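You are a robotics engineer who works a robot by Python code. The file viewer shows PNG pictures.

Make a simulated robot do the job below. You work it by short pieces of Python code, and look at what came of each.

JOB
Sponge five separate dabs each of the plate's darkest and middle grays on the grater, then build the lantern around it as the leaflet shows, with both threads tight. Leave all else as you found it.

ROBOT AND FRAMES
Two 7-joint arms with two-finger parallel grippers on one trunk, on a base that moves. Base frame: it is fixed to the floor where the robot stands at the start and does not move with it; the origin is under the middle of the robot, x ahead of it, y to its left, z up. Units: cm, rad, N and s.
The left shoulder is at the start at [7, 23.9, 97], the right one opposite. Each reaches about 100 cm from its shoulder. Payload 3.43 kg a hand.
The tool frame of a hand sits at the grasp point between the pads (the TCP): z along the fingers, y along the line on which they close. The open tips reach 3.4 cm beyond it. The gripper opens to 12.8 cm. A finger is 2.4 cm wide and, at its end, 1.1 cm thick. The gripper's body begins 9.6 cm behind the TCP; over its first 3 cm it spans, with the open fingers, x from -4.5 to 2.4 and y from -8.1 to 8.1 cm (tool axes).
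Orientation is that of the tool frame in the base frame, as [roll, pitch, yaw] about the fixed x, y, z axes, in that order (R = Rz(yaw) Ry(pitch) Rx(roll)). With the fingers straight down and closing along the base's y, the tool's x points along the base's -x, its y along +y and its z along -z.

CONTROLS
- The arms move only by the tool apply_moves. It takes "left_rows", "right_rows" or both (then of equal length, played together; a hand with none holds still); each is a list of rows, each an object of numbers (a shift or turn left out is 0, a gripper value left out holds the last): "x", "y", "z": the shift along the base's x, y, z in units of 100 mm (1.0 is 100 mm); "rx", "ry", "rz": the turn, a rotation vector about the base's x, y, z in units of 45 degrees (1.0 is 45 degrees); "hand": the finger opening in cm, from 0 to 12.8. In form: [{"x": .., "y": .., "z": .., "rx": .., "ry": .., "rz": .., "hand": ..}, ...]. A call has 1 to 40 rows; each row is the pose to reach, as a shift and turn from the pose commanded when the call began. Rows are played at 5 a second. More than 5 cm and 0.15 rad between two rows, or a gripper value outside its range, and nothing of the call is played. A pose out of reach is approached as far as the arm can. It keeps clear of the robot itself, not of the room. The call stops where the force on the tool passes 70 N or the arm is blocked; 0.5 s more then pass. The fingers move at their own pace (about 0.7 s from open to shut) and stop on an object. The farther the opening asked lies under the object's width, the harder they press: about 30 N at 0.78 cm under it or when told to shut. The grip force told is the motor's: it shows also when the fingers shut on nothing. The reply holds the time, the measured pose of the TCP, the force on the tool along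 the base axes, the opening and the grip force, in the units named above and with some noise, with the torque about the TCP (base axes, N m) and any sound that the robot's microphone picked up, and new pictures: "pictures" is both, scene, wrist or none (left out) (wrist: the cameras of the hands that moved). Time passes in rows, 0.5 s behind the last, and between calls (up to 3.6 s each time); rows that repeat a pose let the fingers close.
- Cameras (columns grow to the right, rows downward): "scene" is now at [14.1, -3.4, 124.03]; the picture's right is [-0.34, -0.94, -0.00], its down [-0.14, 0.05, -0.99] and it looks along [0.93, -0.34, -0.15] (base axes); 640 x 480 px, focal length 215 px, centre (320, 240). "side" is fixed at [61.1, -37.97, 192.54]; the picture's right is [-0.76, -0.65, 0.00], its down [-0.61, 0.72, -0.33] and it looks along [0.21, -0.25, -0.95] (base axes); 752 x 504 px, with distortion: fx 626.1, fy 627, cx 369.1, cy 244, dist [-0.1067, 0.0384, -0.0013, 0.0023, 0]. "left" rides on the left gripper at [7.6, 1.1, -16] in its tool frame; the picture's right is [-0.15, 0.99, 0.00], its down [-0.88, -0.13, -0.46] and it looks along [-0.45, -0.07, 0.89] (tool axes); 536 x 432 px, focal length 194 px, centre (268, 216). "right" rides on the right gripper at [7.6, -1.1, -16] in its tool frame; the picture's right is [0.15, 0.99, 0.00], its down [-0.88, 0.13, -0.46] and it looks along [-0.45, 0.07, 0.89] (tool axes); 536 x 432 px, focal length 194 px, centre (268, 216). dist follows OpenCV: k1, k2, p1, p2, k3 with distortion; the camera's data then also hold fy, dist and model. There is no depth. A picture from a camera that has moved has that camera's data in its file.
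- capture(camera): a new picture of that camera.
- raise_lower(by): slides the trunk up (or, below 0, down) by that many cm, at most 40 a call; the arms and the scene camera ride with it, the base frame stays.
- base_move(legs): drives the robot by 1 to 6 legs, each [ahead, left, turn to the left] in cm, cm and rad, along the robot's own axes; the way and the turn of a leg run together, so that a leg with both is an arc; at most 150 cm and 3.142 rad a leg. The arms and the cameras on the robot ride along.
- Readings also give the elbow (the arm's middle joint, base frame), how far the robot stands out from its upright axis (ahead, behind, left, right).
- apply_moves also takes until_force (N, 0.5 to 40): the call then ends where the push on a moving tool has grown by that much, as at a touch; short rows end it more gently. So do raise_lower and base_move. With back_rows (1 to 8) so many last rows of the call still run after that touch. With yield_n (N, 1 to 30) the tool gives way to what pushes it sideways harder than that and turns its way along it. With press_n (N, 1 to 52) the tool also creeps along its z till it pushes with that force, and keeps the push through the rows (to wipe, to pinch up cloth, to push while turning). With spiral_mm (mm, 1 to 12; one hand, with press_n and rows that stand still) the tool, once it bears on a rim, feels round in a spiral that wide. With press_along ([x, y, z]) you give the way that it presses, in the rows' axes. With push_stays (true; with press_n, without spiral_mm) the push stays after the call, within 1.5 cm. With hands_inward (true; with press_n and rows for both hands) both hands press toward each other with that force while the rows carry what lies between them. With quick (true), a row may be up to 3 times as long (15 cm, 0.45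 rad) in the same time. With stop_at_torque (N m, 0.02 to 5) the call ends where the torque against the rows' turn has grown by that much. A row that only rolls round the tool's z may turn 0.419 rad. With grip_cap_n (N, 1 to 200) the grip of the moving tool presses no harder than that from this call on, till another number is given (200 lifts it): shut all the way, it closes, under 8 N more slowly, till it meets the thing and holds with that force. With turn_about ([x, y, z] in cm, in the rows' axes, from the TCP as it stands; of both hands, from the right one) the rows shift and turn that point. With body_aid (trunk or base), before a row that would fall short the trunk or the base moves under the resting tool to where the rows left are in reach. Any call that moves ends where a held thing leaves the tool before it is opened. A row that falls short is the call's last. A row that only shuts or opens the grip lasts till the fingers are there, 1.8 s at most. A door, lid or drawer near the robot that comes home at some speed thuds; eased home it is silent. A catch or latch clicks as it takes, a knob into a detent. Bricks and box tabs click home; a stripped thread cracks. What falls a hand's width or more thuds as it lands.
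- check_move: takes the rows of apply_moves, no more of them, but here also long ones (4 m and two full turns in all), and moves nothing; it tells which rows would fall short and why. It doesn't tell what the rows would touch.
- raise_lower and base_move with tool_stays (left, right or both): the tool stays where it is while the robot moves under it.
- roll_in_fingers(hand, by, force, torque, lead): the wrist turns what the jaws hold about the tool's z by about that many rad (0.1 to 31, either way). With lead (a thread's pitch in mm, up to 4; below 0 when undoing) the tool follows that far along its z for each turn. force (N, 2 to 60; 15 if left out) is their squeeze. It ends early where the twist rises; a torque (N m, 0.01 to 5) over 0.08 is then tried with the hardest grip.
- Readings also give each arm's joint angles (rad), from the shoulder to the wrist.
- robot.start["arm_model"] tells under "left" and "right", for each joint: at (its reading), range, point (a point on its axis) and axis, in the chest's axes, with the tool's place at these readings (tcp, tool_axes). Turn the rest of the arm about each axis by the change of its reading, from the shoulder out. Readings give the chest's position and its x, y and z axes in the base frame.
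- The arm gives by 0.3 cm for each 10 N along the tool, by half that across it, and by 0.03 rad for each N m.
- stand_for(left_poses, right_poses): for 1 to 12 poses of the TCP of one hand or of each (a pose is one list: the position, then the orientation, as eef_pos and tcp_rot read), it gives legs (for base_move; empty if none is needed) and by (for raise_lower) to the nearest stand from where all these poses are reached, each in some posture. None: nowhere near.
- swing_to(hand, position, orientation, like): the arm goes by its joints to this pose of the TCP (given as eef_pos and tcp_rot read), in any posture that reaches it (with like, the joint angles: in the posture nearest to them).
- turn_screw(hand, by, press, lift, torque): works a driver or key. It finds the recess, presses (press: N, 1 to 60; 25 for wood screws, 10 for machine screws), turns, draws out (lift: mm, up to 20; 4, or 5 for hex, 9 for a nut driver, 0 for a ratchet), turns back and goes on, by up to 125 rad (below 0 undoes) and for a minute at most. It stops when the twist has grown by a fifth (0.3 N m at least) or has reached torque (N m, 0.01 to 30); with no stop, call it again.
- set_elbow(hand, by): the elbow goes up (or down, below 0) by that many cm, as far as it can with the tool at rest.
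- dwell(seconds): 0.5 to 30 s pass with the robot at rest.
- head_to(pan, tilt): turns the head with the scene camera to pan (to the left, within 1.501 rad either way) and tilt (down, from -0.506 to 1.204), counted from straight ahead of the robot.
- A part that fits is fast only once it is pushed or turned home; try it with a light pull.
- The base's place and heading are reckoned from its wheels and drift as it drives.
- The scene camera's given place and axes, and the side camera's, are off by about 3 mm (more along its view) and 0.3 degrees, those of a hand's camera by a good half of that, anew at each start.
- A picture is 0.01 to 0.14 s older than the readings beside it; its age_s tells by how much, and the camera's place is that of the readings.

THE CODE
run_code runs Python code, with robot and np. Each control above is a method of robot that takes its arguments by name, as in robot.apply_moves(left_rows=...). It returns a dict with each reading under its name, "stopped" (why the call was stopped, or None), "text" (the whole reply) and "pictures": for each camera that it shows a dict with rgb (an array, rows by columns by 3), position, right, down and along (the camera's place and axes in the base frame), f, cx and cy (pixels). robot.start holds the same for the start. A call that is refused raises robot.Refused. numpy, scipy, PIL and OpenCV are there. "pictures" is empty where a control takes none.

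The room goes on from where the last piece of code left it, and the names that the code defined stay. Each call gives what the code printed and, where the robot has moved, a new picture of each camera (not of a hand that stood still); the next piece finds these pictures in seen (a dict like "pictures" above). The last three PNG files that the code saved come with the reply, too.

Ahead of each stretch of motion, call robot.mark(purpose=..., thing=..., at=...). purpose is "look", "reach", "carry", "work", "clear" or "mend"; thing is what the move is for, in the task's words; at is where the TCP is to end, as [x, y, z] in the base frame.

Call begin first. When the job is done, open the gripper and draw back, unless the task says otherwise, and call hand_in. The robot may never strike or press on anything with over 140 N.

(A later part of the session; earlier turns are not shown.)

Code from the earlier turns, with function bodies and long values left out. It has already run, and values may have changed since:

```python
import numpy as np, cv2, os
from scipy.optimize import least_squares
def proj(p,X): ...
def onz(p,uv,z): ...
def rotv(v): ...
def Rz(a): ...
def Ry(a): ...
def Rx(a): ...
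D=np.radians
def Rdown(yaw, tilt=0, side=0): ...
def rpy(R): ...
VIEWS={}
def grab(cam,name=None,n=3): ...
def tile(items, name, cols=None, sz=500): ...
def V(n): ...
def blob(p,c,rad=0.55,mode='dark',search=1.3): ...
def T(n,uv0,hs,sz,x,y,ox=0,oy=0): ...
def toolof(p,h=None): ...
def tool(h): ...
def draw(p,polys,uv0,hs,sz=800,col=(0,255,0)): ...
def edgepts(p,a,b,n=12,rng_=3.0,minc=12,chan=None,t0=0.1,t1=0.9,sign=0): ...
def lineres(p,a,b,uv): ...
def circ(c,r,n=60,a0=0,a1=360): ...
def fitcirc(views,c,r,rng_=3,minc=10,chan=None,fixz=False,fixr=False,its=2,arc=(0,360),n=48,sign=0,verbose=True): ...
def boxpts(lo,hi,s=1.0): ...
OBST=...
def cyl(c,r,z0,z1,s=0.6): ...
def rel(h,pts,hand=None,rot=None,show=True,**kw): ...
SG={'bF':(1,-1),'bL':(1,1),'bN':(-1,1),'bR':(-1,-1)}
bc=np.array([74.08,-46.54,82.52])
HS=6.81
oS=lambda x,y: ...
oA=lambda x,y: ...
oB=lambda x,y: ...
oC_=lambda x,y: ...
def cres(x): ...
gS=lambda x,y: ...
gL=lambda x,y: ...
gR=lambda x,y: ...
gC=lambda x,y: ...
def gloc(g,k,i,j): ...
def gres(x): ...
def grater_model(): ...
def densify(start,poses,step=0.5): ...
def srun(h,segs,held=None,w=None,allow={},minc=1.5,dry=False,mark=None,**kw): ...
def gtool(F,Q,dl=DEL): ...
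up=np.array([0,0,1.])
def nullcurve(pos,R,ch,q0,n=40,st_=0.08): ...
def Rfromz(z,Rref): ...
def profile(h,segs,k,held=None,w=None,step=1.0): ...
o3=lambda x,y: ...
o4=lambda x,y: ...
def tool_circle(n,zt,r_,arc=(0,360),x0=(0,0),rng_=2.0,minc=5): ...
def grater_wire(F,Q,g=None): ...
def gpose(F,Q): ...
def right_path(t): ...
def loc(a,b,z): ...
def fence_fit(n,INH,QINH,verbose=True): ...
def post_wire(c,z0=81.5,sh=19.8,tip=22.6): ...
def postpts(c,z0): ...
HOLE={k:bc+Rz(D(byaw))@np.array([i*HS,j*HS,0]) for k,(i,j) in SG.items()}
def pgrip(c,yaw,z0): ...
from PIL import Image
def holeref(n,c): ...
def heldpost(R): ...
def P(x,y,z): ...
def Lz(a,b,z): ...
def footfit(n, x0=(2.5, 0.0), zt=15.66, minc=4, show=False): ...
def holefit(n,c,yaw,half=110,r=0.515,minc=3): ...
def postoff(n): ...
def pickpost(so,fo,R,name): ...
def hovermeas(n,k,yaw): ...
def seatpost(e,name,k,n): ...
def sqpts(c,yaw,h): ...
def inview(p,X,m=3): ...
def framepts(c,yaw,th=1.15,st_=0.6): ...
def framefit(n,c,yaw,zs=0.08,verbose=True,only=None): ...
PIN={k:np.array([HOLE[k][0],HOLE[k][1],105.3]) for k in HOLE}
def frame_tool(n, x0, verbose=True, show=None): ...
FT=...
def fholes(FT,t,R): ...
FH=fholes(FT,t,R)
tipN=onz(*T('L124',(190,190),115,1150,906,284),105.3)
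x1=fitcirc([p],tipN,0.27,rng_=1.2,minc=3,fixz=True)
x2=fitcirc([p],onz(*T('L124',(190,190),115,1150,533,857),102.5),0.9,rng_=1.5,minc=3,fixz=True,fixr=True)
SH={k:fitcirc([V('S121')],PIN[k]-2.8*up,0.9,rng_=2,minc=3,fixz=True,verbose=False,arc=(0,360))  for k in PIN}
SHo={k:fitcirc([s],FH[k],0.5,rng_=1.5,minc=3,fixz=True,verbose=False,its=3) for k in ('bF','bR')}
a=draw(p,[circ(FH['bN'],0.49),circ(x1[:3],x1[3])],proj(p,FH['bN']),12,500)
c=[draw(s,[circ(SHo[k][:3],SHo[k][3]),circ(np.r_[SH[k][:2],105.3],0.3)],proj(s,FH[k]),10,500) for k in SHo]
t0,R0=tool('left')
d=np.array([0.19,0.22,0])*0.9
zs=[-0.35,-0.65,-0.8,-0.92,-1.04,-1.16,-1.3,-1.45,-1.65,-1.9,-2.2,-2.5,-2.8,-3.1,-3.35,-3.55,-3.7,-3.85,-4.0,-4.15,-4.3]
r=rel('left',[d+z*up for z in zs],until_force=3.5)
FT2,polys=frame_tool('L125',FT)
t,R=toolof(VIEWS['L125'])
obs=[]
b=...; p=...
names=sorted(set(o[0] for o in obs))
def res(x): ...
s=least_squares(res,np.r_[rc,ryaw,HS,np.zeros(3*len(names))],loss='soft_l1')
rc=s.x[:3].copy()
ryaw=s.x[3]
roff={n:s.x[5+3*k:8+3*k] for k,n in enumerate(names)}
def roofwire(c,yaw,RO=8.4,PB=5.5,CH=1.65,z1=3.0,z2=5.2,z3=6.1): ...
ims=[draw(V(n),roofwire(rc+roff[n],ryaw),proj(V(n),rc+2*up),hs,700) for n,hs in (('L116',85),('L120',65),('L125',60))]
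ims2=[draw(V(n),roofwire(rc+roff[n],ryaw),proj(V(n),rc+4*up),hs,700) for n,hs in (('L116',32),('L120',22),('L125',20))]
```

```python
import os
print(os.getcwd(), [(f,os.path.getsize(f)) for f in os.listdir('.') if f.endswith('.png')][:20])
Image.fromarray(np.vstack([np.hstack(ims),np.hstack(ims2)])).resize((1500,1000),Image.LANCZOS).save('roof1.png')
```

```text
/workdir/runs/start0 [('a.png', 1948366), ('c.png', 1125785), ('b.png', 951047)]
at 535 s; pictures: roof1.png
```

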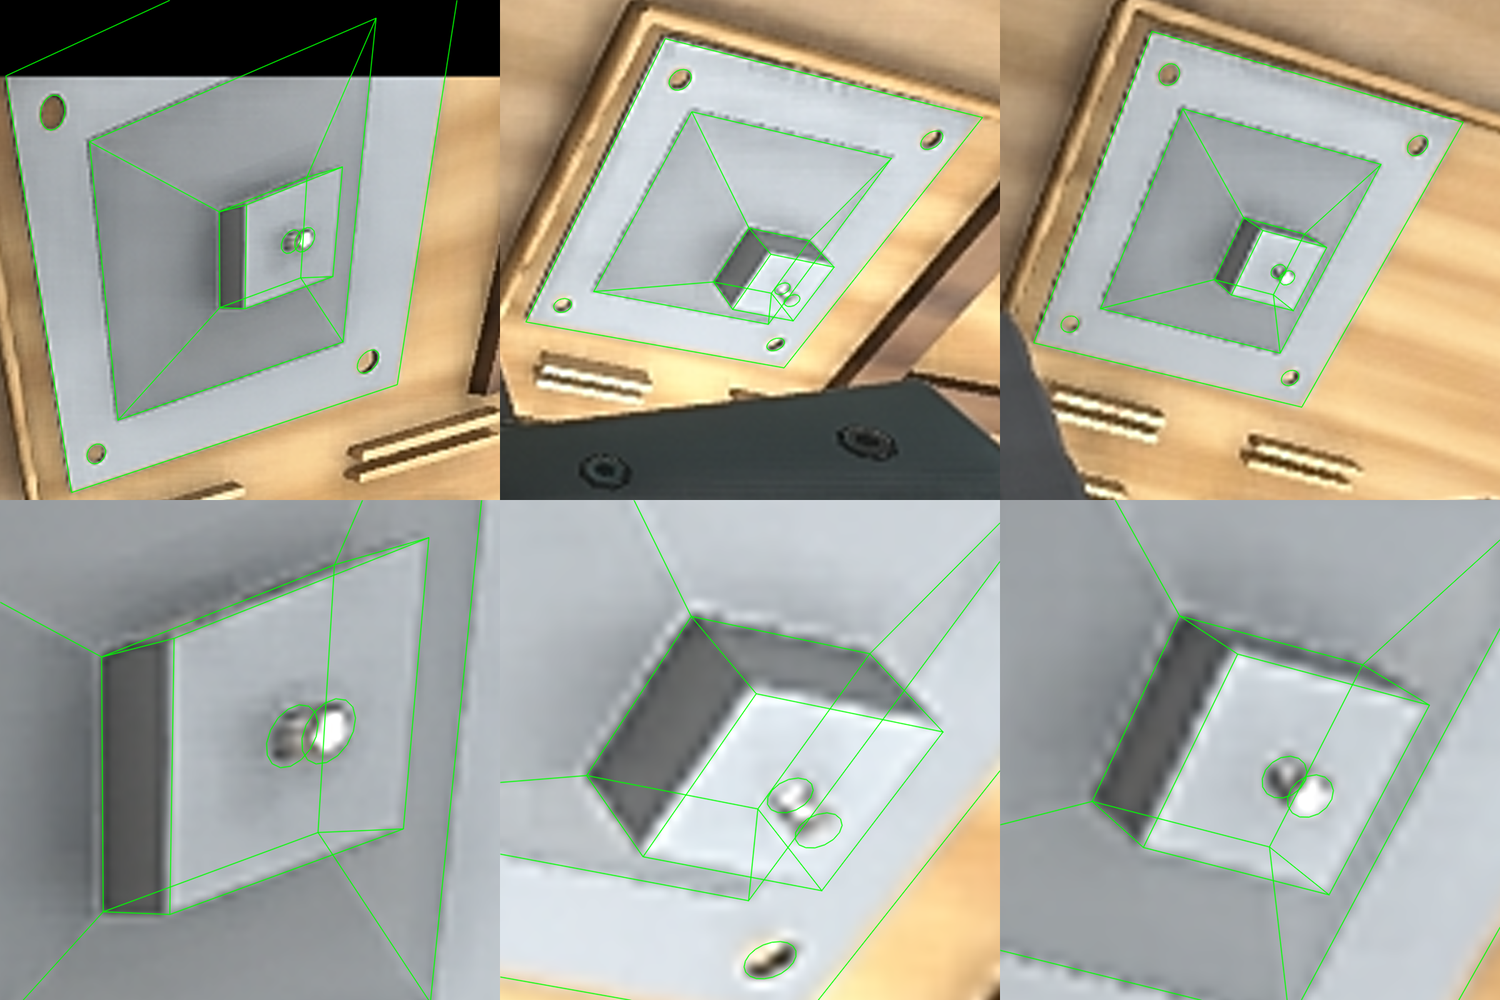

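```python
def roofpts(c,yaw,st_=0.5):
    g=np.arange(-8.4,8.41,st_*1.2); X,Y=np.meshgrid(g,g); m=np.maximum(abs(X),abs(Y)); Z=np.clip((5.5-m)/(5.5-1.65),0,1)*3.0
    q=np.vstack([np.stack([X.ravel(),Y.ravel(),Z.ravel()],1),np.stack([X[m>5.4],Y[m>5.4],-0.4+0*X[m>5.4]],1),boxpts([-1.65,-1.65,3],[1.65,1.65,5.2],0.4),cyl((0,0),0.3,5.2,6.2,0.3)])
    return q@Rz(D(yaw)).T+np.array(c)
OBST['roof']=roofpts(rc,ryaw); OBST['frame']=framepts((bc[0],bc[1],103.65),22.3)
t,R=tool('left'); RG=Rdown(ryaw,0); g=rc+6.7*up
s1=[([(t,R,4.3)],1,1),2,([(t+6*up,R,4.3)],2.6,2)]
s2=[([(P(71,-29,111),Rdown(14,0),4.8,5),(g+13*up+P(0,0,0),RG,5.6,4),(g+1.0*up,RG,5.6)],3.6,4),1]
for k in ('frame','p_bL','p_bN','roof'): profile('left',s1+s2,k,None,None,step=3)
r=srun('left',s1,allow={'frame':0.4,'grater':1.2},minc=2.3,mark=('clear','frame'))
if r: r=srun('left',s2,allow={'roof':0.8},minc=2.5,mark=('reach','roof'))
def rooffit(n,c,yaw,zs=0.08,verbose=True):
    p=V(n); ob=[]
    for i,j in ((1,1),(1,-1),(-1,-1),(-1,1)):
        X=np.array(c)+Rz(D(yaw))@np.array([i*HS,j*HS,0])
        if not inview(p,X,8): continue
        b=blob(p,X,0.5,'blue',0.7)
        if b is not None and b[1]>20 and 0.4<b[2]<0.62: ob.append((i,j,b[0]))
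    def f_(x): return np.r_[np.concatenate([(proj(p,x[:3]+Rz(D(x[3]))@np.array([i*6.811,j*6.811,0]))-uv)/0.2 for i,j,uv in ob]),(x[2]-c[2])/zs]
    s=least_squares(f_,np.r_[c,yaw],loss='soft_l1')
    if verbose: print(n,'roof',s.x,[(o[0],o[1]) for o in ob],'res px',np.round(np.abs(s.fun[:-1]).max()*0.2,2))
    return s.x
if r:
    grab('left','L126'); grab('side','S126',n=6); grab('scene','C126',n=6); x=rooffit('L126',rc,ryaw); t,R=toolof(VIEWS['L126']); print(t,R.T@(x[:3]-t))
    Image.fromarray(np.hstack([draw(V('L126'),roofwire(x[:3],x[3]),(262,170),100,750),tile([(V('C126'),proj(V('C126'),bc+14*up),60)],None,1,750)])).save('a.png')
```

```text
frame [0.8, 0.8, 0.8, 0.8, 2.2, 4.1, 5.1, 5.0, 4.8, 4.5, 4.5, 4.9, 5.3, 6.1, 6.8, 7.7, 8.6, 9.3, 10.0, 10.8, 10.3, 10.0, 9.5, 9.2, 9.0, 9.0, 9.0, 9.1, 9.3, 9.3]
p_bL [5.2, 5.2, 5.2, 5.4, 5.6, 6.1, 6.5, 6.0, 5.3, 4.6, 4.7, 5.4, 6.2, 7.3, 8.2, 9.0, 9.6, 10.4, 10.8, 10.6, 10.4, 10.4, 10.2, 10.3, 9.9, 9.7, 9.7, 9.7, 9.7, 9.7]
p_bN [4.9, 4.9, 4.9, 5.2, 5.4, 5.8, 6.3, 6.4, 6.8, 7.9, 8.8, 9.9, 11.0, 12.1, 13.1, 13.9, 14.6, 15.4, 15.5, 15.5, 15.5, 15.6, 15.6, 15.6, 15.3, 15.2, 15.1, 15.1, 15.1, 15.1]
roof [23.0, 23.0, 23.0, 23.8, 25.4, 27.0, 27.9, 27.3, 26.3, 24.9, 23.9, 23.1, 21.9, 20.8, 19.5, 18.2, 16.7, 15.4, 14.0, 12.7, 11.3, 10.0, 8.5, 7.0, 5.5, 4.1, 1.7, 0.7, 0.7, 0.7]
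7 rows; clearance {'grater': (1.5, (71, -40, 106)), 'frame': (0.8, (71, -40, 107))}
None [71.35, -39.95, 111.98] [3.139, -0.004, -2.747] F [0.6, -0.8, -0.5] w 4.31 q [1.775, 1.058, -1.353, 2.131, -1.265, 1.845, -1.059] elb [71.61, -7.54, 125.63] []
15 rows; clearance {'roof': (0.7, (71, -20, 88))}
NOT RUN: {'roof': (0.7, 80)} every row is in reach 41.1
at 538 s; pictures: scene, left, side
```

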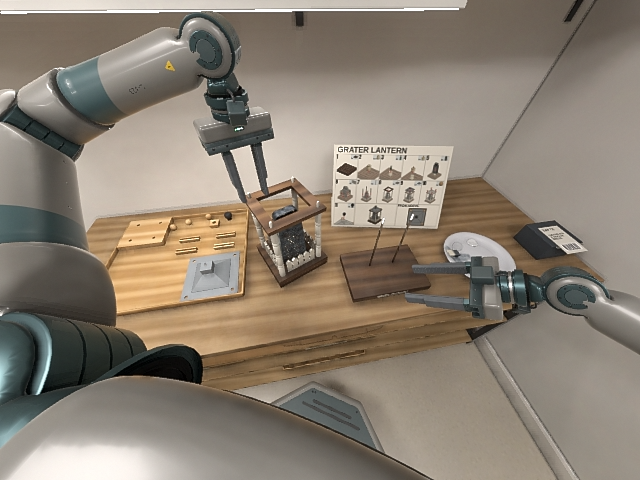

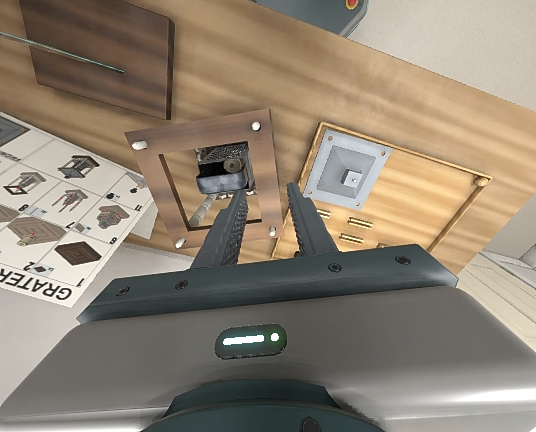

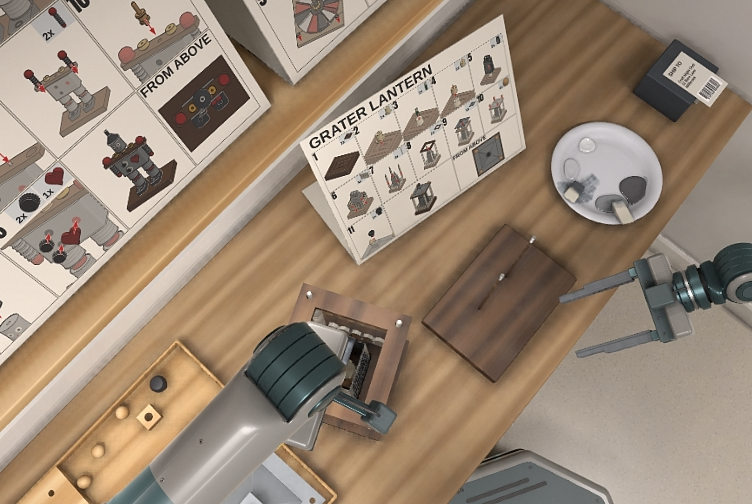

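```python
grab('left','L126a',n=5); print(np.abs(boxpts([-1.65,-1.65,3],[1.65,1.65,5.2],0.4)).max(0))
s2=[([(P(71,-29,111),Rdown(14,0),5.0,5),(g+13*up+P(0,0,0),RG,6.0,4),(g+1.0*up,RG,6.0)],3.6,4),1]
r=srun('left',s2,allow={'roof':0.8},minc=2.5,mark=('reach','roof'))
if r:
    grab('left','L126'); grab('side','S126',n=6); grab('scene','C126',n=6); x=rooffit('L126',rc,ryaw); t,R=toolof(VIEWS['L126']); print(t,R.T@(x[:3]-t))
    Image.fromarray(np.hstack([draw(V('L126'),roofwire(x[:3],x[3]),(262,170),100,750),tile([(V('C126'),proj(V('C126'),bc+14*up),60)],None,1,750)])).save('a.png')
```

```text
[1.65 1.65 5.2 ]
15 rows; clearance {'roof': (0.9, (71, -20, 88))}
None [71.23, -19.86, 87.64] [3.14, 0.001, -2.752] F [0.0, -0.9, -0.1] w 5.94 q [1.3, 1.602, -1.59, 2.264, -1.758, 1.344, -1.506] elb [57.11, 10.16, 119.49] []
L126 roof [ 71.432 -19.893  79.931  -0.021] [(1, 1), (1, -1), (-1, -1), (-1, 1)] res px 2.0
[ 71.32  -19.93   87.668] [-0.088 -0.022  7.738]
at 541 s; pictures: scene, left, side, a.png
```

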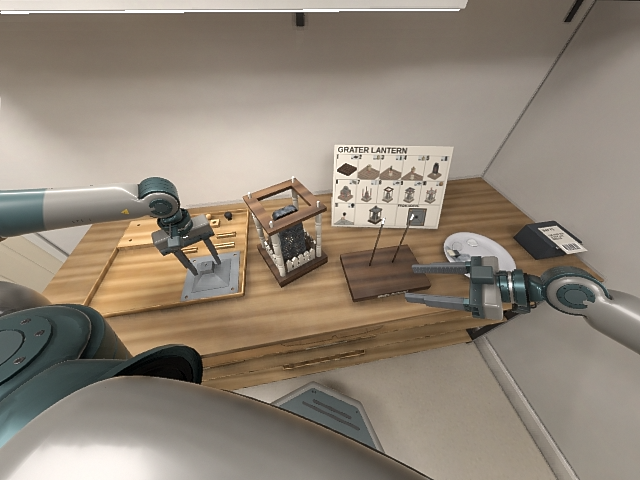

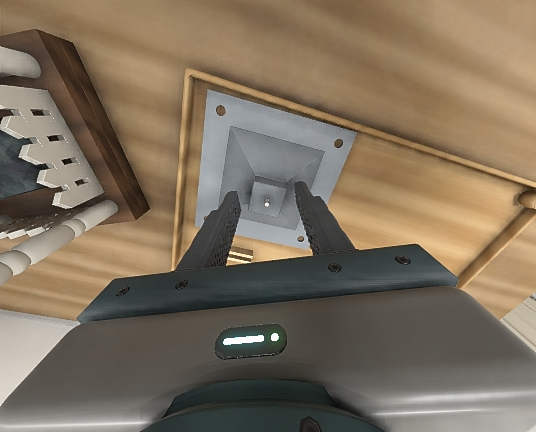

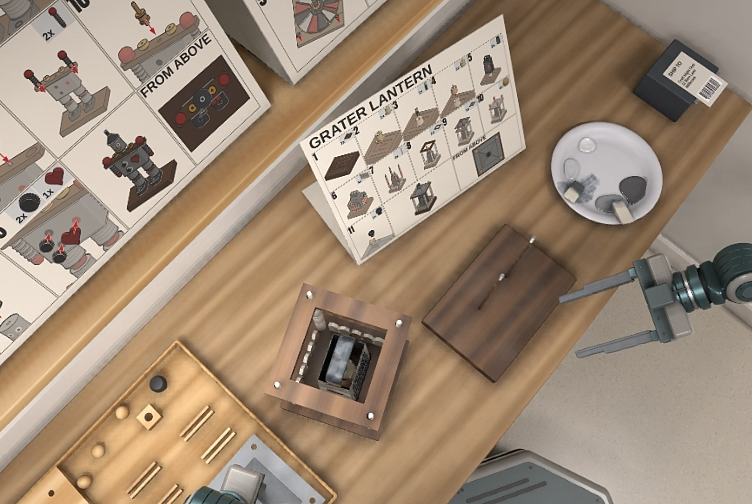

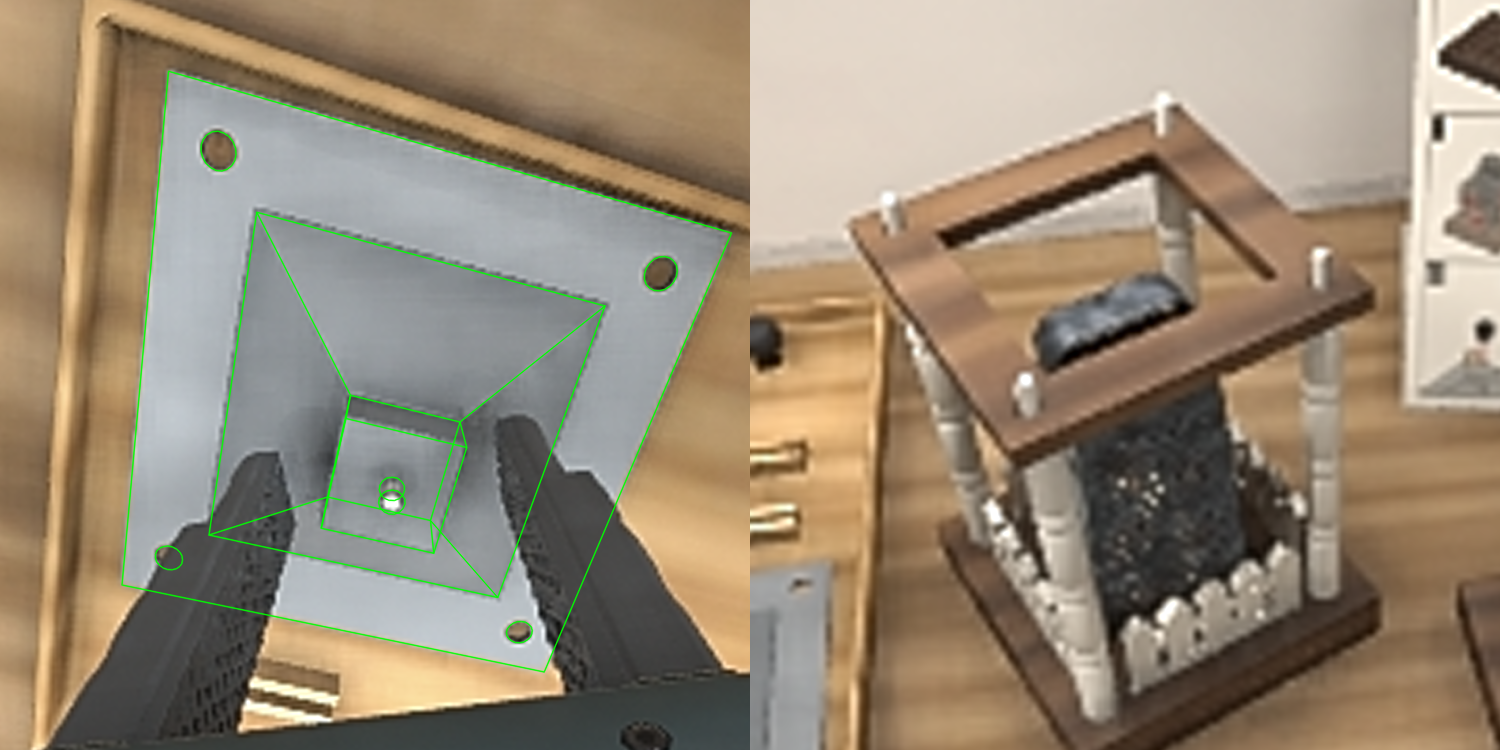

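```python
print('ryaw',ryaw,'RG',np.degrees(rpy(RG)),'Rdown(ryaw)',np.degrees(rpy(Rdown(ryaw,0))),'Rdown(14)',np.degrees(rpy(Rdown(14,0))))
for wp in s2[0][0]: print(wp[0],np.degrees(rpy(wp[1])),wp[2:])
print(r['text'][:700])
```

```text
ryaw -0.22744941520983347 RG [ 179.932   -0.106 -157.7  ] Rdown(ryaw) [ 179.932   -0.106 -157.7  ] Rdown(14) [ 179.932   -0.106 -143.472]
[ 71. -29. 111.] [ 179.932   -0.106 -143.472] (5.0, 5)
[ 71.493 -19.948  99.694] [ 179.932   -0.106 -157.7  ] (6.0, 4)
[ 71.493 -19.948  87.694] [ 179.932   -0.106 -157.7  ] (6.0,)
clock: 540.9
left_eef_pos: [71.23, -19.86, 87.64]
left_tcp_rot: [3.14, 0.001, -2.752]
left_wrist_force: [0.0, -0.9, -0.1]
left_moment: [0.01, -0.01, -0.02]
left_width: 5.94
left_grip_force: 0.2
left_joint angles: [1.3, 1.602, -1.59, 2.264, -1.758, 1.344, -1.506]
left_elbow: [57.11, 10.16, 119.49]
right_eef_pos: [47.89, -77.15, 94.12]
right_tcp_rot: [-3.141, 0.987, -2.233]
right_wrist_force: [-0.3, 0.2, 0.5]
right_moment: [0.02, 0.02, 0.02]
right_width: 8.07
right_grip_force: 0.2
right_joint angles: [0.997, 1.077, -1.26, 2.22, 1.738, -0.675, -0.614]
right_elbow: [5.13, -107.21, 108.29]
left joints allow a turn about the tool's z of: [1.396, -4.363]
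trunk travel left (down, up): [-68.1, 25.9]
at 541 s; pictures: none, as the robot has not moved
```

```python
R0=np.diag([-1.,1.,-1.])
def Rdown(yaw,tilt=0,side=0): return Rz(D(yaw))@Ry(-D(tilt))@Rx(D(side))@np.diag([-1.,1.,-1.])
print(np.degrees(rpy(Rdown(0))),np.degrees(rpy(Rdown(100,9))))
import types,dis
def gl(code):
    s_=set(i.argval for i in dis.get_instructions(code) if i.opname=='LOAD_GLOBAL')
    for c_ in code.co_consts:
        if isinstance(c_,types.CodeType): s_|=gl(c_)
    return s_
seen_=set(); todo=['srun','rel','insert','reinsert','press','grip','grab','tool','toolof','proj','ray','onz','draw','tile','fitcirc','blob','edgepts','profile','go','chk','clear','between','test','ik','iks','loc','outv','Rfromz','keep','sounds','tool_circle','upright','cyl','boxpts','obox','T','tri','V']; used={}
while todo:
    n_=todo.pop()
    if n_ in seen_: continue
    seen_.add(n_); o_=globals()[n_]
    for g_ in gl(o_.__code__):
        if g_ not in globals(): continue
        v_=globals()[g_]
        if isinstance(v_,types.FunctionType) and v_.__globals__ is globals(): todo.append(g_)
        elif not isinstance(v_,types.ModuleType): used.setdefault(g_,[]).append(n_)
for g_,u_ in used.items(): print(g_,type(globals()[g_]).__name__,getattr(globals()[g_],'shape',''),u_[:6])
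print(sorted(seen_))
```

```text
[180.   0. 180.] [180.   9. -80.]
VIEWS dict  ['V', 'tool_circle', 'grab']
CAL dict  ['cal']
Rot type  ['rotv', 'Rrpy', 'mount', 'ik', 'slerp', 'torows']
D ufunc  ['obox', 'outv']
st dict  ['upright']
robot Robot <function Robot.__getattr__.<locals>.call at 0x7f73d7c9d3a0> ['tool', 'chk', 'go', 'cap', 'grip', 'press']
MP dict  ['mount', 'addmount']
least_squares function  ['tool_circle', 'fitcirc']
LOG list  ['keep']
ey ndarray (3,) ['loc']
bc ndarray (3,) ['loc']
ex ndarray (3,) ['loc']
rng Generator  ['iks']
AM dict  ['iks', 'ik', 'fk', 'marg']
qcur ndarray (7,) ['test']
ch tuple  ['test']
cKDTree type  ['clear', 'between', 'profile']
TREES dict  ['clear']
OBST dict  ['clear', 'profile']
HAND dict  ['between', 'plan', 'go', 'profile', 'seq', 'grip']
['KD', 'Rfromz', 'Rrpy', 'Rz', 'T', 'V', 'addmount', 'ang', 'between', 'blob', 'boxpts', 'brief', 'cal', 'camR', 'cap', 'chk', 'circ', 'clear', 'cyl', 'dense', 'densify', 'draw', 'ease', 'edgepts', 'fitcirc', 'fixp', 'fk', 'go', 'grab', 'grip', 'handpts', 'ik', 'iks', 'insert', 'keep', 'loc', 'marg', 'mount', 'obox', 'onz', 'outv', 'patch', 'plan', 'press', 'profile', 'proj', 'ray', 'reinsert', 'rel', 'rotv', 'sample', 'seq', 'slerp', 'sounds', 'srun', 'test', 'tile', 'timed', 'tool', 'tool_circle', 'toolof', 'torows', 'tri', 'upright']
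at 541 s; pictures: none, as the robot has not moved
```

```python
t,R=toolof(VIEWS['L126']); RG=Rdown(-0.15,0); tg=t+np.array([x[0]-t[0],x[1]-t[1],0])*0.9+(x[2]+6.75-t[2])*up
segs=[([(tg,RG,4.9)],1.2,2,0.11)]
r=srun('left',segs,allow={'roof':0.3},minc=2.5,mark=('reach','roof'))
if r and not r['stopped']:
    print(np.degrees(r['left_tcp_rot']))
    r=rel('left',[(0,0,0)]*4,hand=[3.7,2.3,2.3,2.3])
    grab('left','L127',n=5); x=rooffit('L127',rc,ryaw); t,R=toolof(VIEWS['L127']); print(t,R.T@(x[:3]-t))
    Image.fromarray(draw(V('L127'),roofwire(x[:3],x[3]),(262,170),100,900)).save('a.png')
```

```text
5 rows; clearance {'roof': (0.7, (71, -20, 88))}
None [71.38, -20.03, 86.61] [3.141, -0.003, 3.132] F [-0.7, 0.1, 0.5] w 4.88 q [1.265, 1.593, -1.585, 2.248, -1.768, 1.319, -1.909] elb [57.58, 9.85, 119.02] []
[179.966  -0.172 179.45 ]
rows 4 None | pos [71.36, -19.99, 86.61] [-3.141, -0.002, 3.132] F [1.3, 0.1, 0.6] M [0.24, 0.19, -0.06] w 3.32 g 30.0 []
L127 roof [ 71.539 -19.903  79.849  -0.258] [(1, 1), (-1, -1), (-1, 1)] res px 0.06
[ 71.531 -19.901  86.57 ] [-0.016 -0.008  6.721]
at 544 s; pictures: scene, left, side, a.png
```

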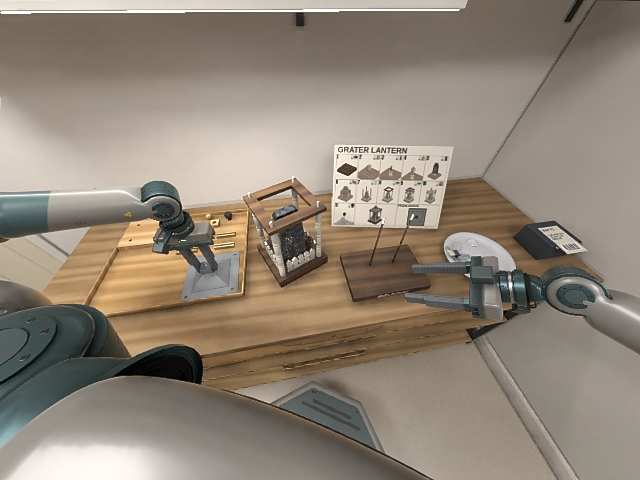

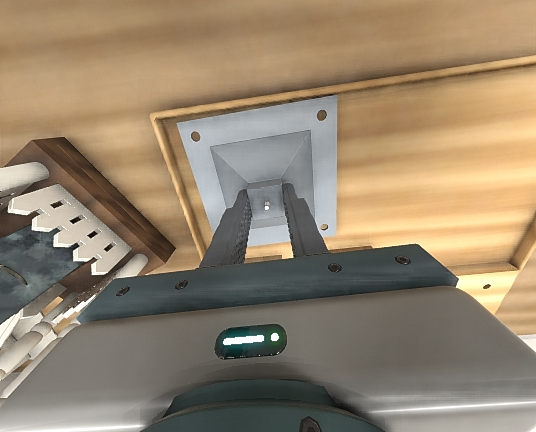

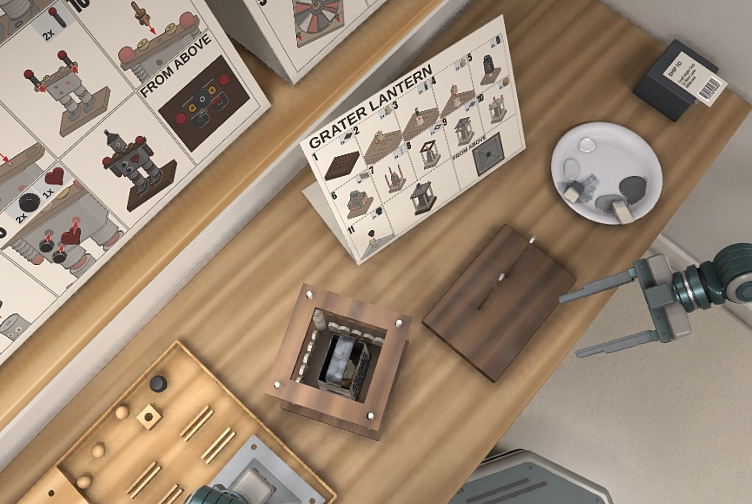

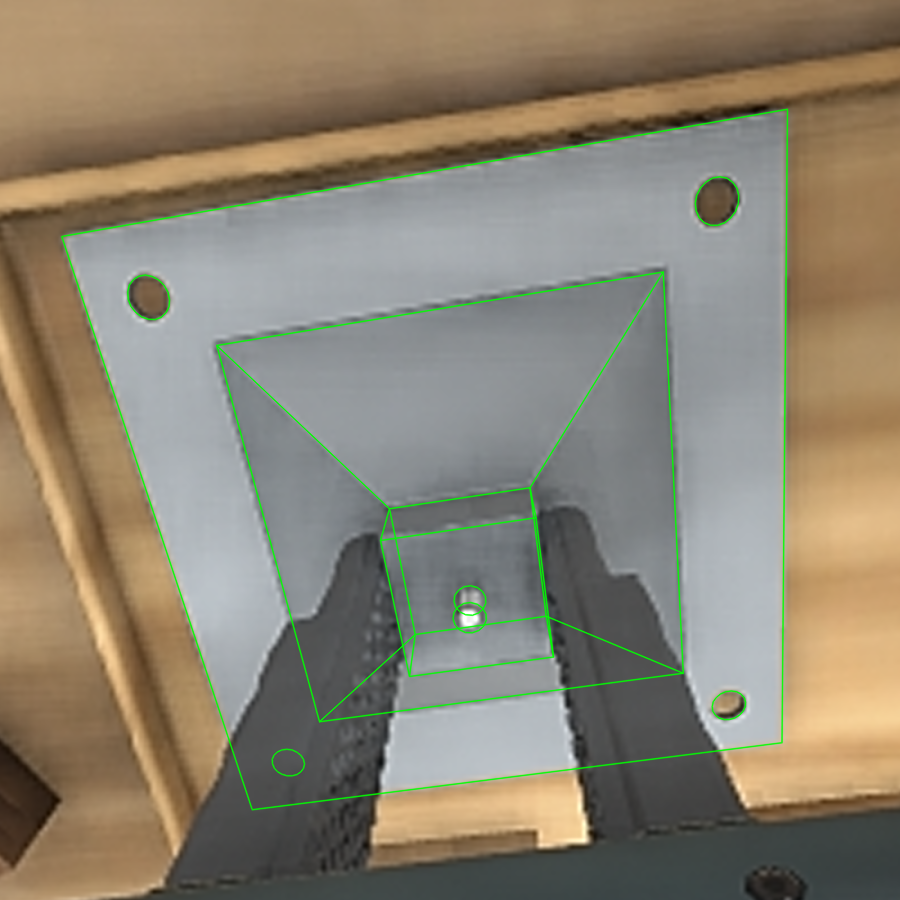

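```python
t,R=toolof(VIEWS['L127']); RT=np.r_[R.T@(x[:3]-t),0,0,0]; HR=(roofpts(x[:3],x[3])-t)@R; OBST.pop('roof',None)
tyaw=np.degrees(np.arctan2(-R[0,1],R[1,1])); dy=x[3]-tyaw; print('tool yaw',tyaw,'roof-tool',dy)
xa=framefit('L126a',(bc[0],bc[1],103.65),22.3) if False else None
Rt=Rdown(22.3-dy,0); tt=np.array([bc[0]+0.05,bc[1]+0.05,105.3+0.8+0.4])-Rt@RT[:3]
segs=[([(t+8*up,R,None,2),(P(71.6,-20.5,115.3),Rdown(3,0),None,5),(tt+2.3*up+P(0,1.2,0),Rt,None,2.2),(tt,Rt)],3.6,4),1]
for k in ('frame','p_bL','p_bN','p_bR','shelf'): profile('left',segs,k,HR,3.3,step=3)
r=srun('left',segs,HR,3.3,allow={'table':0.2,'frame':2.2,**{k:0.6 for k in ('p_bN','p_bL','p_bR','p_bF')}},minc=2.5,mark=('carry','roof'))
if r:
    grab('left','L128',n=5); grab('scene','C128',n=5); grab('side','S128',n=6); t,R=toolof(VIEWS['L128']); print(t,t+R@RT[:3])
    wires=sum([[circ(q,0.3,20)] for q in PIN.values()],[])
    Image.fromarray(np.hstack([draw(V('L128'),wires,(262,170),95,800),tile([(V('S128'),proj(V('S128'),bc+23*up),100)],None,1,800)])).save('a.png')
```

```text
tool yaw -0.49740611331517526 roof-tool 0.2390033409363555
frame [8.3, 8.0, 8.0, 7.9, 8.0, 8.3, 9.0, 9.9, 10.3, 9.2, 8.2, 7.5, 7.2, 7.0, 7.0, 6.6, 6.5, 5.6, 5.1, 4.7, 4.6, 4.6, 4.6, 4.6, 4.7, 4.7, 4.7, 4.7, 4.7, 4.4, 3.2, 2.4, 2.4]
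p_bL [8.7, 8.5, 8.5, 8.5, 8.5, 8.4, 8.4, 8.4, 8.4, 8.4, 8.3, 8.3, 8.3, 8.3, 8.6, 7.7, 7.2, 5.9, 4.8, 3.7, 3.0, 3.0, 3.0, 3.0, 3.4, 3.3, 3.2, 3.1, 3.1, 2.8, 1.5, 0.8, 0.8]
p_bN [13.8, 13.7, 13.7, 13.7, 13.7, 13.6, 13.5, 13.5, 13.4, 13.3, 13.2, 13.1, 13.0, 12.9, 13.0, 12.1, 11.2, 9.5, 7.9, 6.2, 4.7, 3.5, 3.1, 3.1, 3.1, 3.0, 3.0, 3.0, 3.0, 2.7, 1.5, 0.8, 0.8]
p_bR [26.2, 26.1, 26.1, 26.1, 26.1, 26.1, 26.0, 26.0, 25.9, 25.8, 25.8, 25.7, 25.7, 25.5, 25.5, 24.7, 23.9, 22.2, 20.5, 18.7, 16.9, 15.1, 13.3, 11.6, 9.8, 8.1, 6.4, 4.9, 3.7, 2.7, 1.5, 0.8, 0.8]
shelf [22.4, 20.9, 18.6, 17.2, 15.7, 14.4, 13.1, 11.9, 10.8, 10.0, 9.3, 8.9, 8.8, 8.7, 8.7, 8.5, 8.3, 8.1, 7.8, 7.5, 7.3, 7.0, 6.8, 6.5, 6.2, 6.0, 5.8, 5.5, 5.3, 5.0, 4.9, 4.9, 4.9]
20 rows; clearance {'p_bL': (0.8, (74, -46, 113)), 'frame': (2.4, (74, -46, 113)), 'table': (0.7, (72, -20, 87)), 'p_bN': (0.8, (74, -46, 113)), 'p_bF': (0.8, (74, -46, 113)), 'p_bR': (0.8, (74, -46, 113))}
None [74.09, -46.57, 113.35] [3.141, 0.001, -2.752] F [-0.5, 0.1, -1.0] w 3.32 q [1.869, 0.899, -1.487, 1.957, -1.278, 1.789, -1.094] elb [73.43, -13.48, 128.87] []
[ 74.003 -46.623 113.339] [ 74.026 -46.615 106.618]
at 549 s; pictures: scene, left, side, a.png
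```

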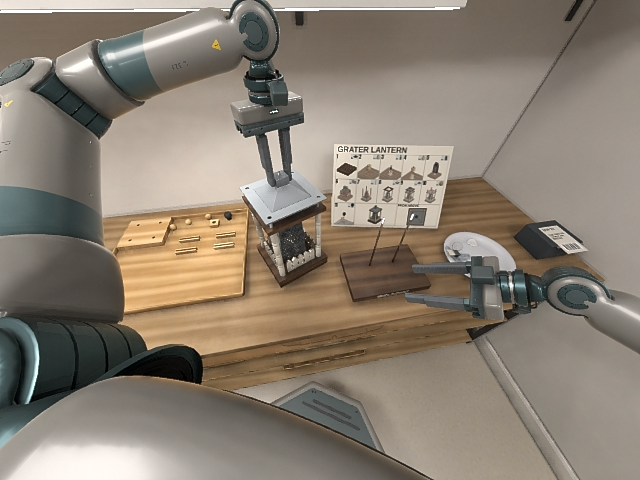

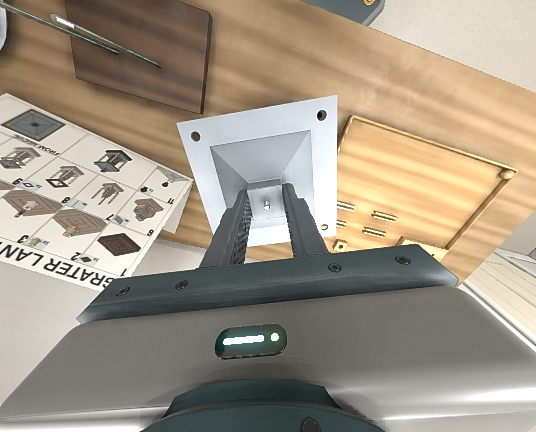

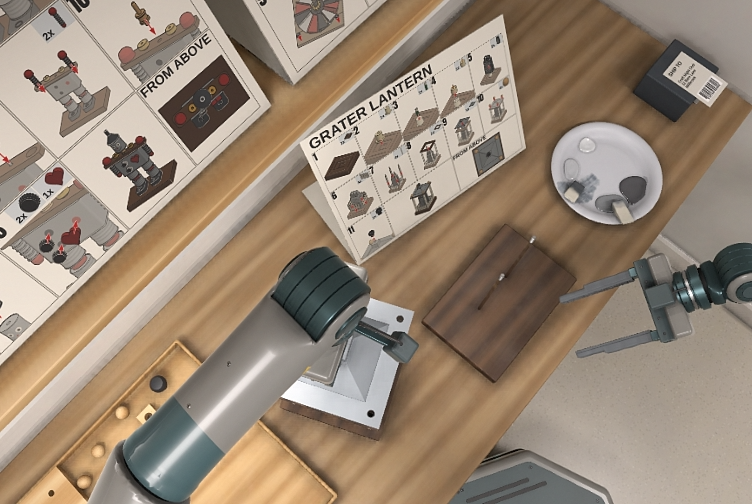

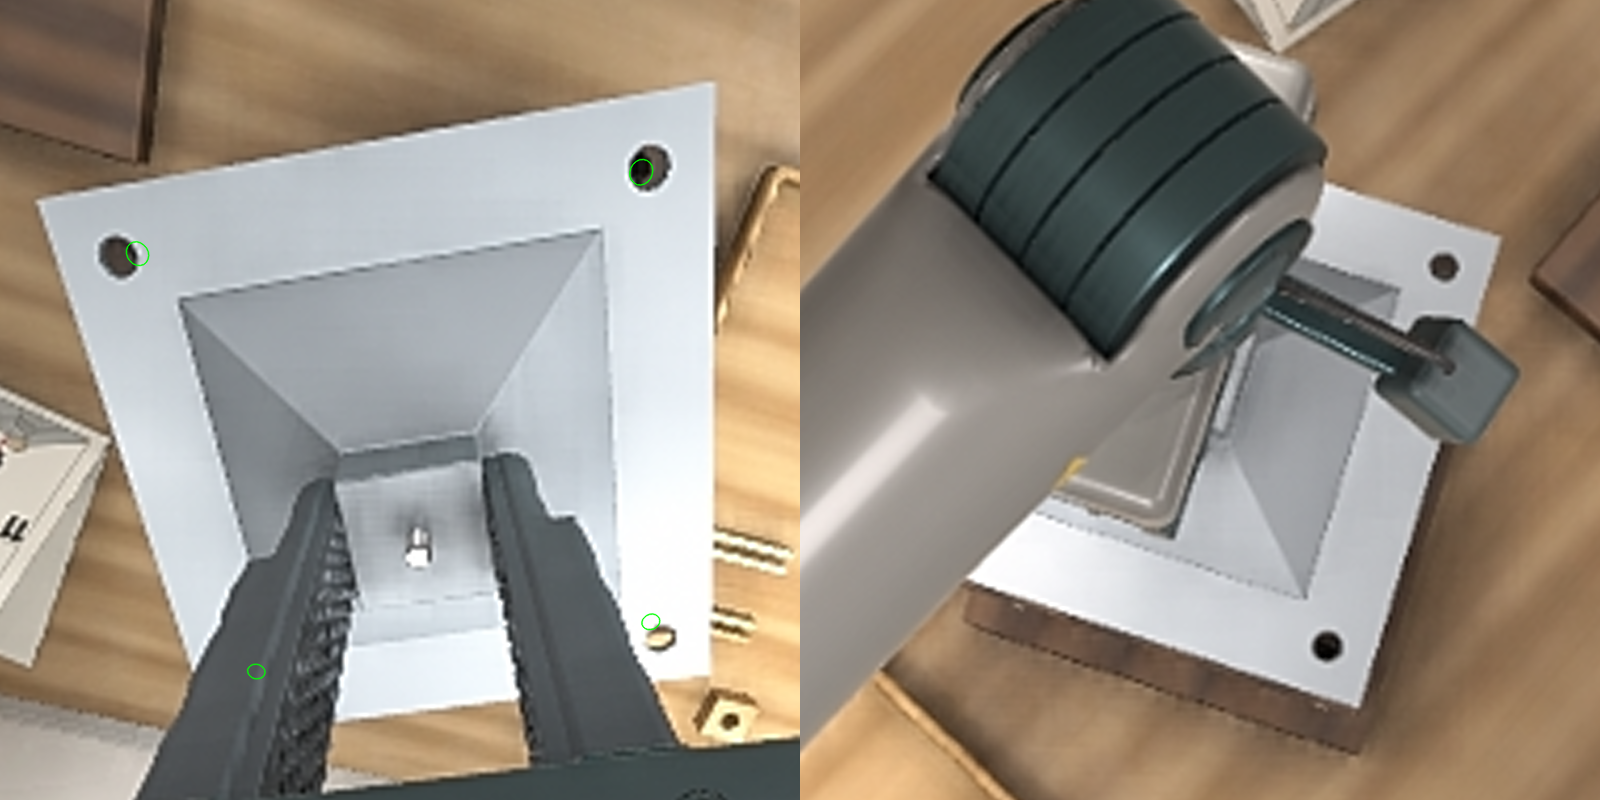

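```python
t,R=toolof(VIEWS['L128']); p=V('L128'); xr=rooffit('L128',(74.03,-46.6,106.6),22.3); print('in tool',R.T@(xr[:3]-t),RT[:3])
s=V('S128'); s0=V('S126')
def pinfit(s,k):
    # centre of the bright pin stub (from the frame top to the tip), by silhouette
    c0=np.r_[SH[k][:2],104.5]; uv0=proj(s,c0); S_=20; hs=9; im=tile([(s,uv0,hs)],None,1,2*hs*S_).astype(float); gm=im.mean(2)
    m=np.clip((gm-170)/35,0,1); yy,xx=np.mgrid[:m.shape[0],:m.shape[1]]; m*=np.hypot(xx-hs*S_,yy-hs*S_)<7*S_
    uv=uv0+(np.array([(m*xx).sum(),(m*yy).sum()])/m.sum()-hs*S_+0.5)/S_; return onz(s,uv,104.6)
PS={k:pinfit(s0,k) for k in SH}; print('pins',PS)
# frame outline in the overhead picture
def sqfit(s,c,yaw,h,rng_=2.5,minc=4,hfix=0.03):
    x=np.r_[c[:2],yaw,h]
    for it in range(2):
        Q=sqpts(np.r_[x[:2],c[2]],x[2],x[3]); E=[edgepts(s,Q[i],Q[i+1],24,rng_,minc,None,0.05,0.95) for i in range(4)]
        def res(y):
            Q=sqpts(np.r_[y[:2],c[2]],y[2],y[3]); return np.r_[np.concatenate([lineres(s,Q[i],Q[i+1],E[i])/0.3 for i in range(4) if len(E[i])]),(y[3]-h)/hfix]
        x=least_squares(res,x,loss='cauchy').x
    return x,[len(e_) for e_ in E]
print('frame outer',sqfit(s0,(74.08,-46.5,103.65),22.3,8.41),'inner',sqfit(s0,(74.08,-46.5,103.65),22.3,5.49))
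RHs={k:fitcirc([s],np.r_[HOLE[k][:2],xr[2]],0.5,rng_=2.5,minc=6,fixz=True,verbose=False,its=3) for k in ('bN','bR')}; print('roof holes',RHs)
for k in RHs: print(k,'e (pin)',PS[k][:2]-RHs[k][:2],'e (shoulder)',SH[k][:2]-RHs[k][:2])
RW={k:xr[:3]+Rz(D(xr[3]))@np.array([SG[k][0]*6.811,SG[k][1]*6.811,0]) for k in SG}
tn=fitcirc([p],onz(*T('L128',(262,170),95,800,640,168),105.3),0.29,rng_=1.0,minc=2,fixz=True,fixr=True,verbose=False,arc=(-30,170)); print('wrist tip',tn,'hole',RW['bN'],'e',tn[:2]-RW['bN'][:2])
row1=[draw(s0,[circ(np.r_[PS[k][:2],105.3],0.3),circ(np.r_[PS[k][:2],103.65],0.45)],proj(s0,PS[k]),9,380) for k in PS]
row2=[draw(s,[circ(RHs[k][:3],RHs[k][3]),circ(np.r_[PS[k][:2],105.3],0.3)],proj(s,RHs[k][:3]),9,380) for k in RHs]+[draw(p,[circ(RW[k],0.5),circ(np.r_[RW[k][:2],105.3],0.29)],proj(p,RW[k]),10,380) for k in ('bN','bR')]
Image.fromarray(np.vstack([np.hstack(row1),np.hstack(row2)])).save('a.png')
```

```text
L128 roof [ 74.028 -46.601 106.583  22.539] [(1, 1), (-1, -1), (-1, 1)] res px 0.21
in tool [-0.023  0.004  6.756] [-0.016 -0.008  6.721]
pins {'bF': array([ 82.972, -50.21 , 104.6  ]), 'bL': array([ 77.858, -37.625, 104.6  ]), 'bN': array([ 65.184, -42.803, 104.6  ]), 'bR': array([ 70.446, -55.296, 104.6  ])}
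frame outer (array([ 74.126, -46.465,  22.229,   8.414]), [21, 18, 24, 24]) inner (array([ 74.136, -46.464,  22.215,   5.503]), [24, 24, 24, 24])
roof holes {'bN': array([ 65.252, -42.902, 106.583,   0.474]), 'bR': array([ 70.431, -55.447, 106.583,   0.481])}
bN e (pin) [-0.068  0.099] e (shoulder) [-0.05   0.072]
bR e (pin) [0.016 0.152] e (shoulder) [-0.067  0.131]
wrist tip [ 65.126 -42.876 105.3     0.29 ] hole [ 65.127 -42.921 106.583] e [-0.001  0.045]
at 549 s; pictures: a.png
```

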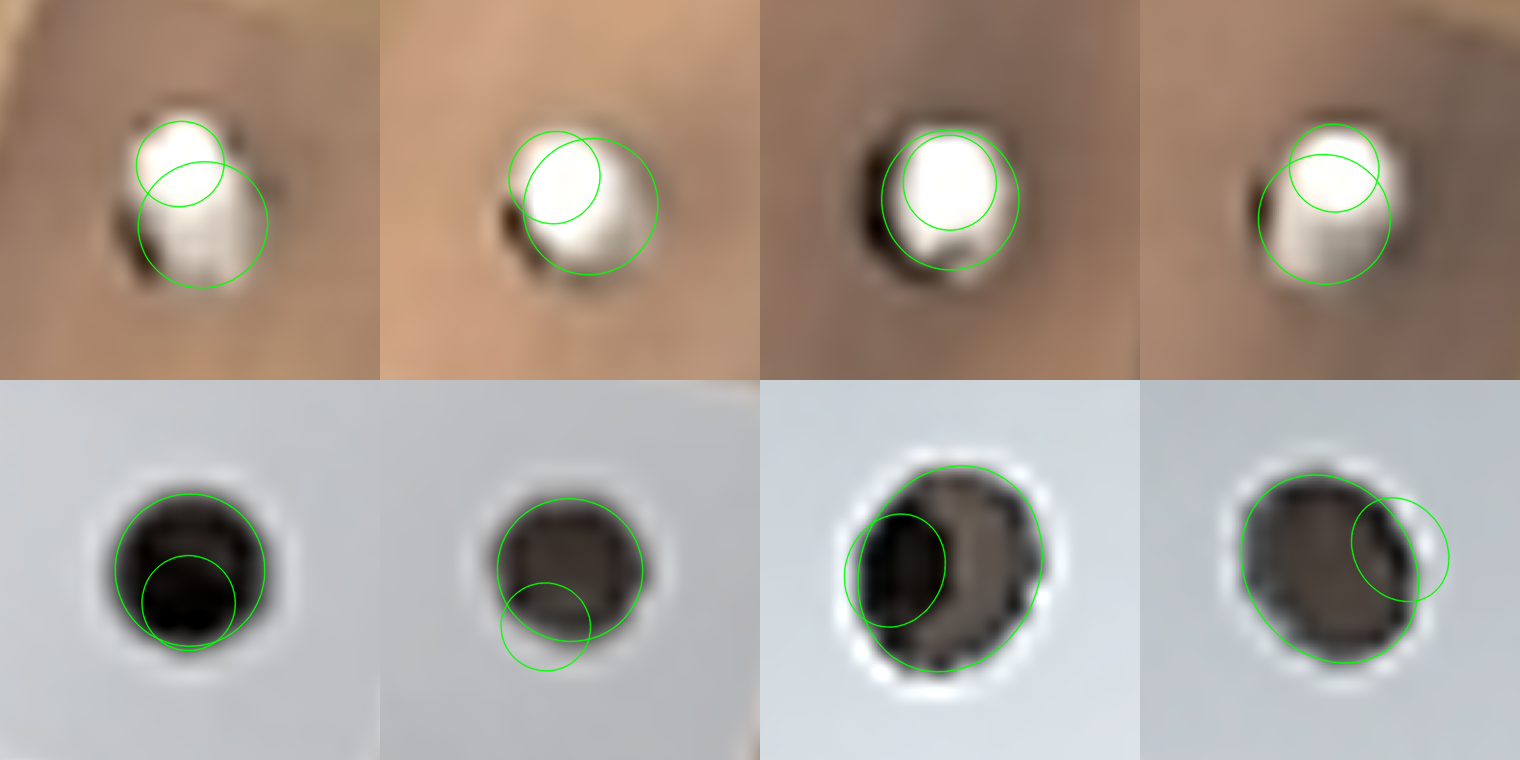

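```python
zb=tool('left')[0][2]
robot.mark(purpose='work',thing='roof onto the post pins',at=[74.1,-46.5,110.8])
d=np.array([-0.02,0.085,0])
zs=[-0.3,-0.6,-0.75,-0.87,-0.99,-1.12,-1.27,-1.45,-1.7,-1.95,-2.2,-2.4,-2.55,-2.7,-2.85,-3.0,-3.15,-3.3]
r=rel('left',[d+z*up for z in zs],rot=np.array([0,0,-D(0.12)]),until_force=5); print(r['stopped'])
grab('left','L129',n=5); grab('scene','C129',n=5); grab('side','S129',n=6); t,R=toolof(VIEWS['L129']); print(t,'roof top',t+R@RT[:3],'down',zb-t[2])
Image.fromarray(np.hstack([draw(V('L129'),[],(262,170),95,750),tile([(V('C129'),proj(V('C129'),bc+21*up),55)],None,1,750)])).save('a.png')
```

```text
rows 18 stopped in row 16 (left hand): the force | pos [74.05, -46.56, 110.87] [3.141, -0.005, -2.751] F [0.9, 0.0, 0.1] M [-0.04, 0.1, 0.01] w 3.32 g 29.7 []
stopped in row 16 (left hand): the force on the tool changed by as much as was asked; the commanded pose now lies on the row's line, as far along as the tool got
[ 74.108 -46.532 110.83 ] roof top [ 74.101 -46.54  104.109] down 2.509099380741361
at 552 s; pictures: scene, left, side, a.png
```

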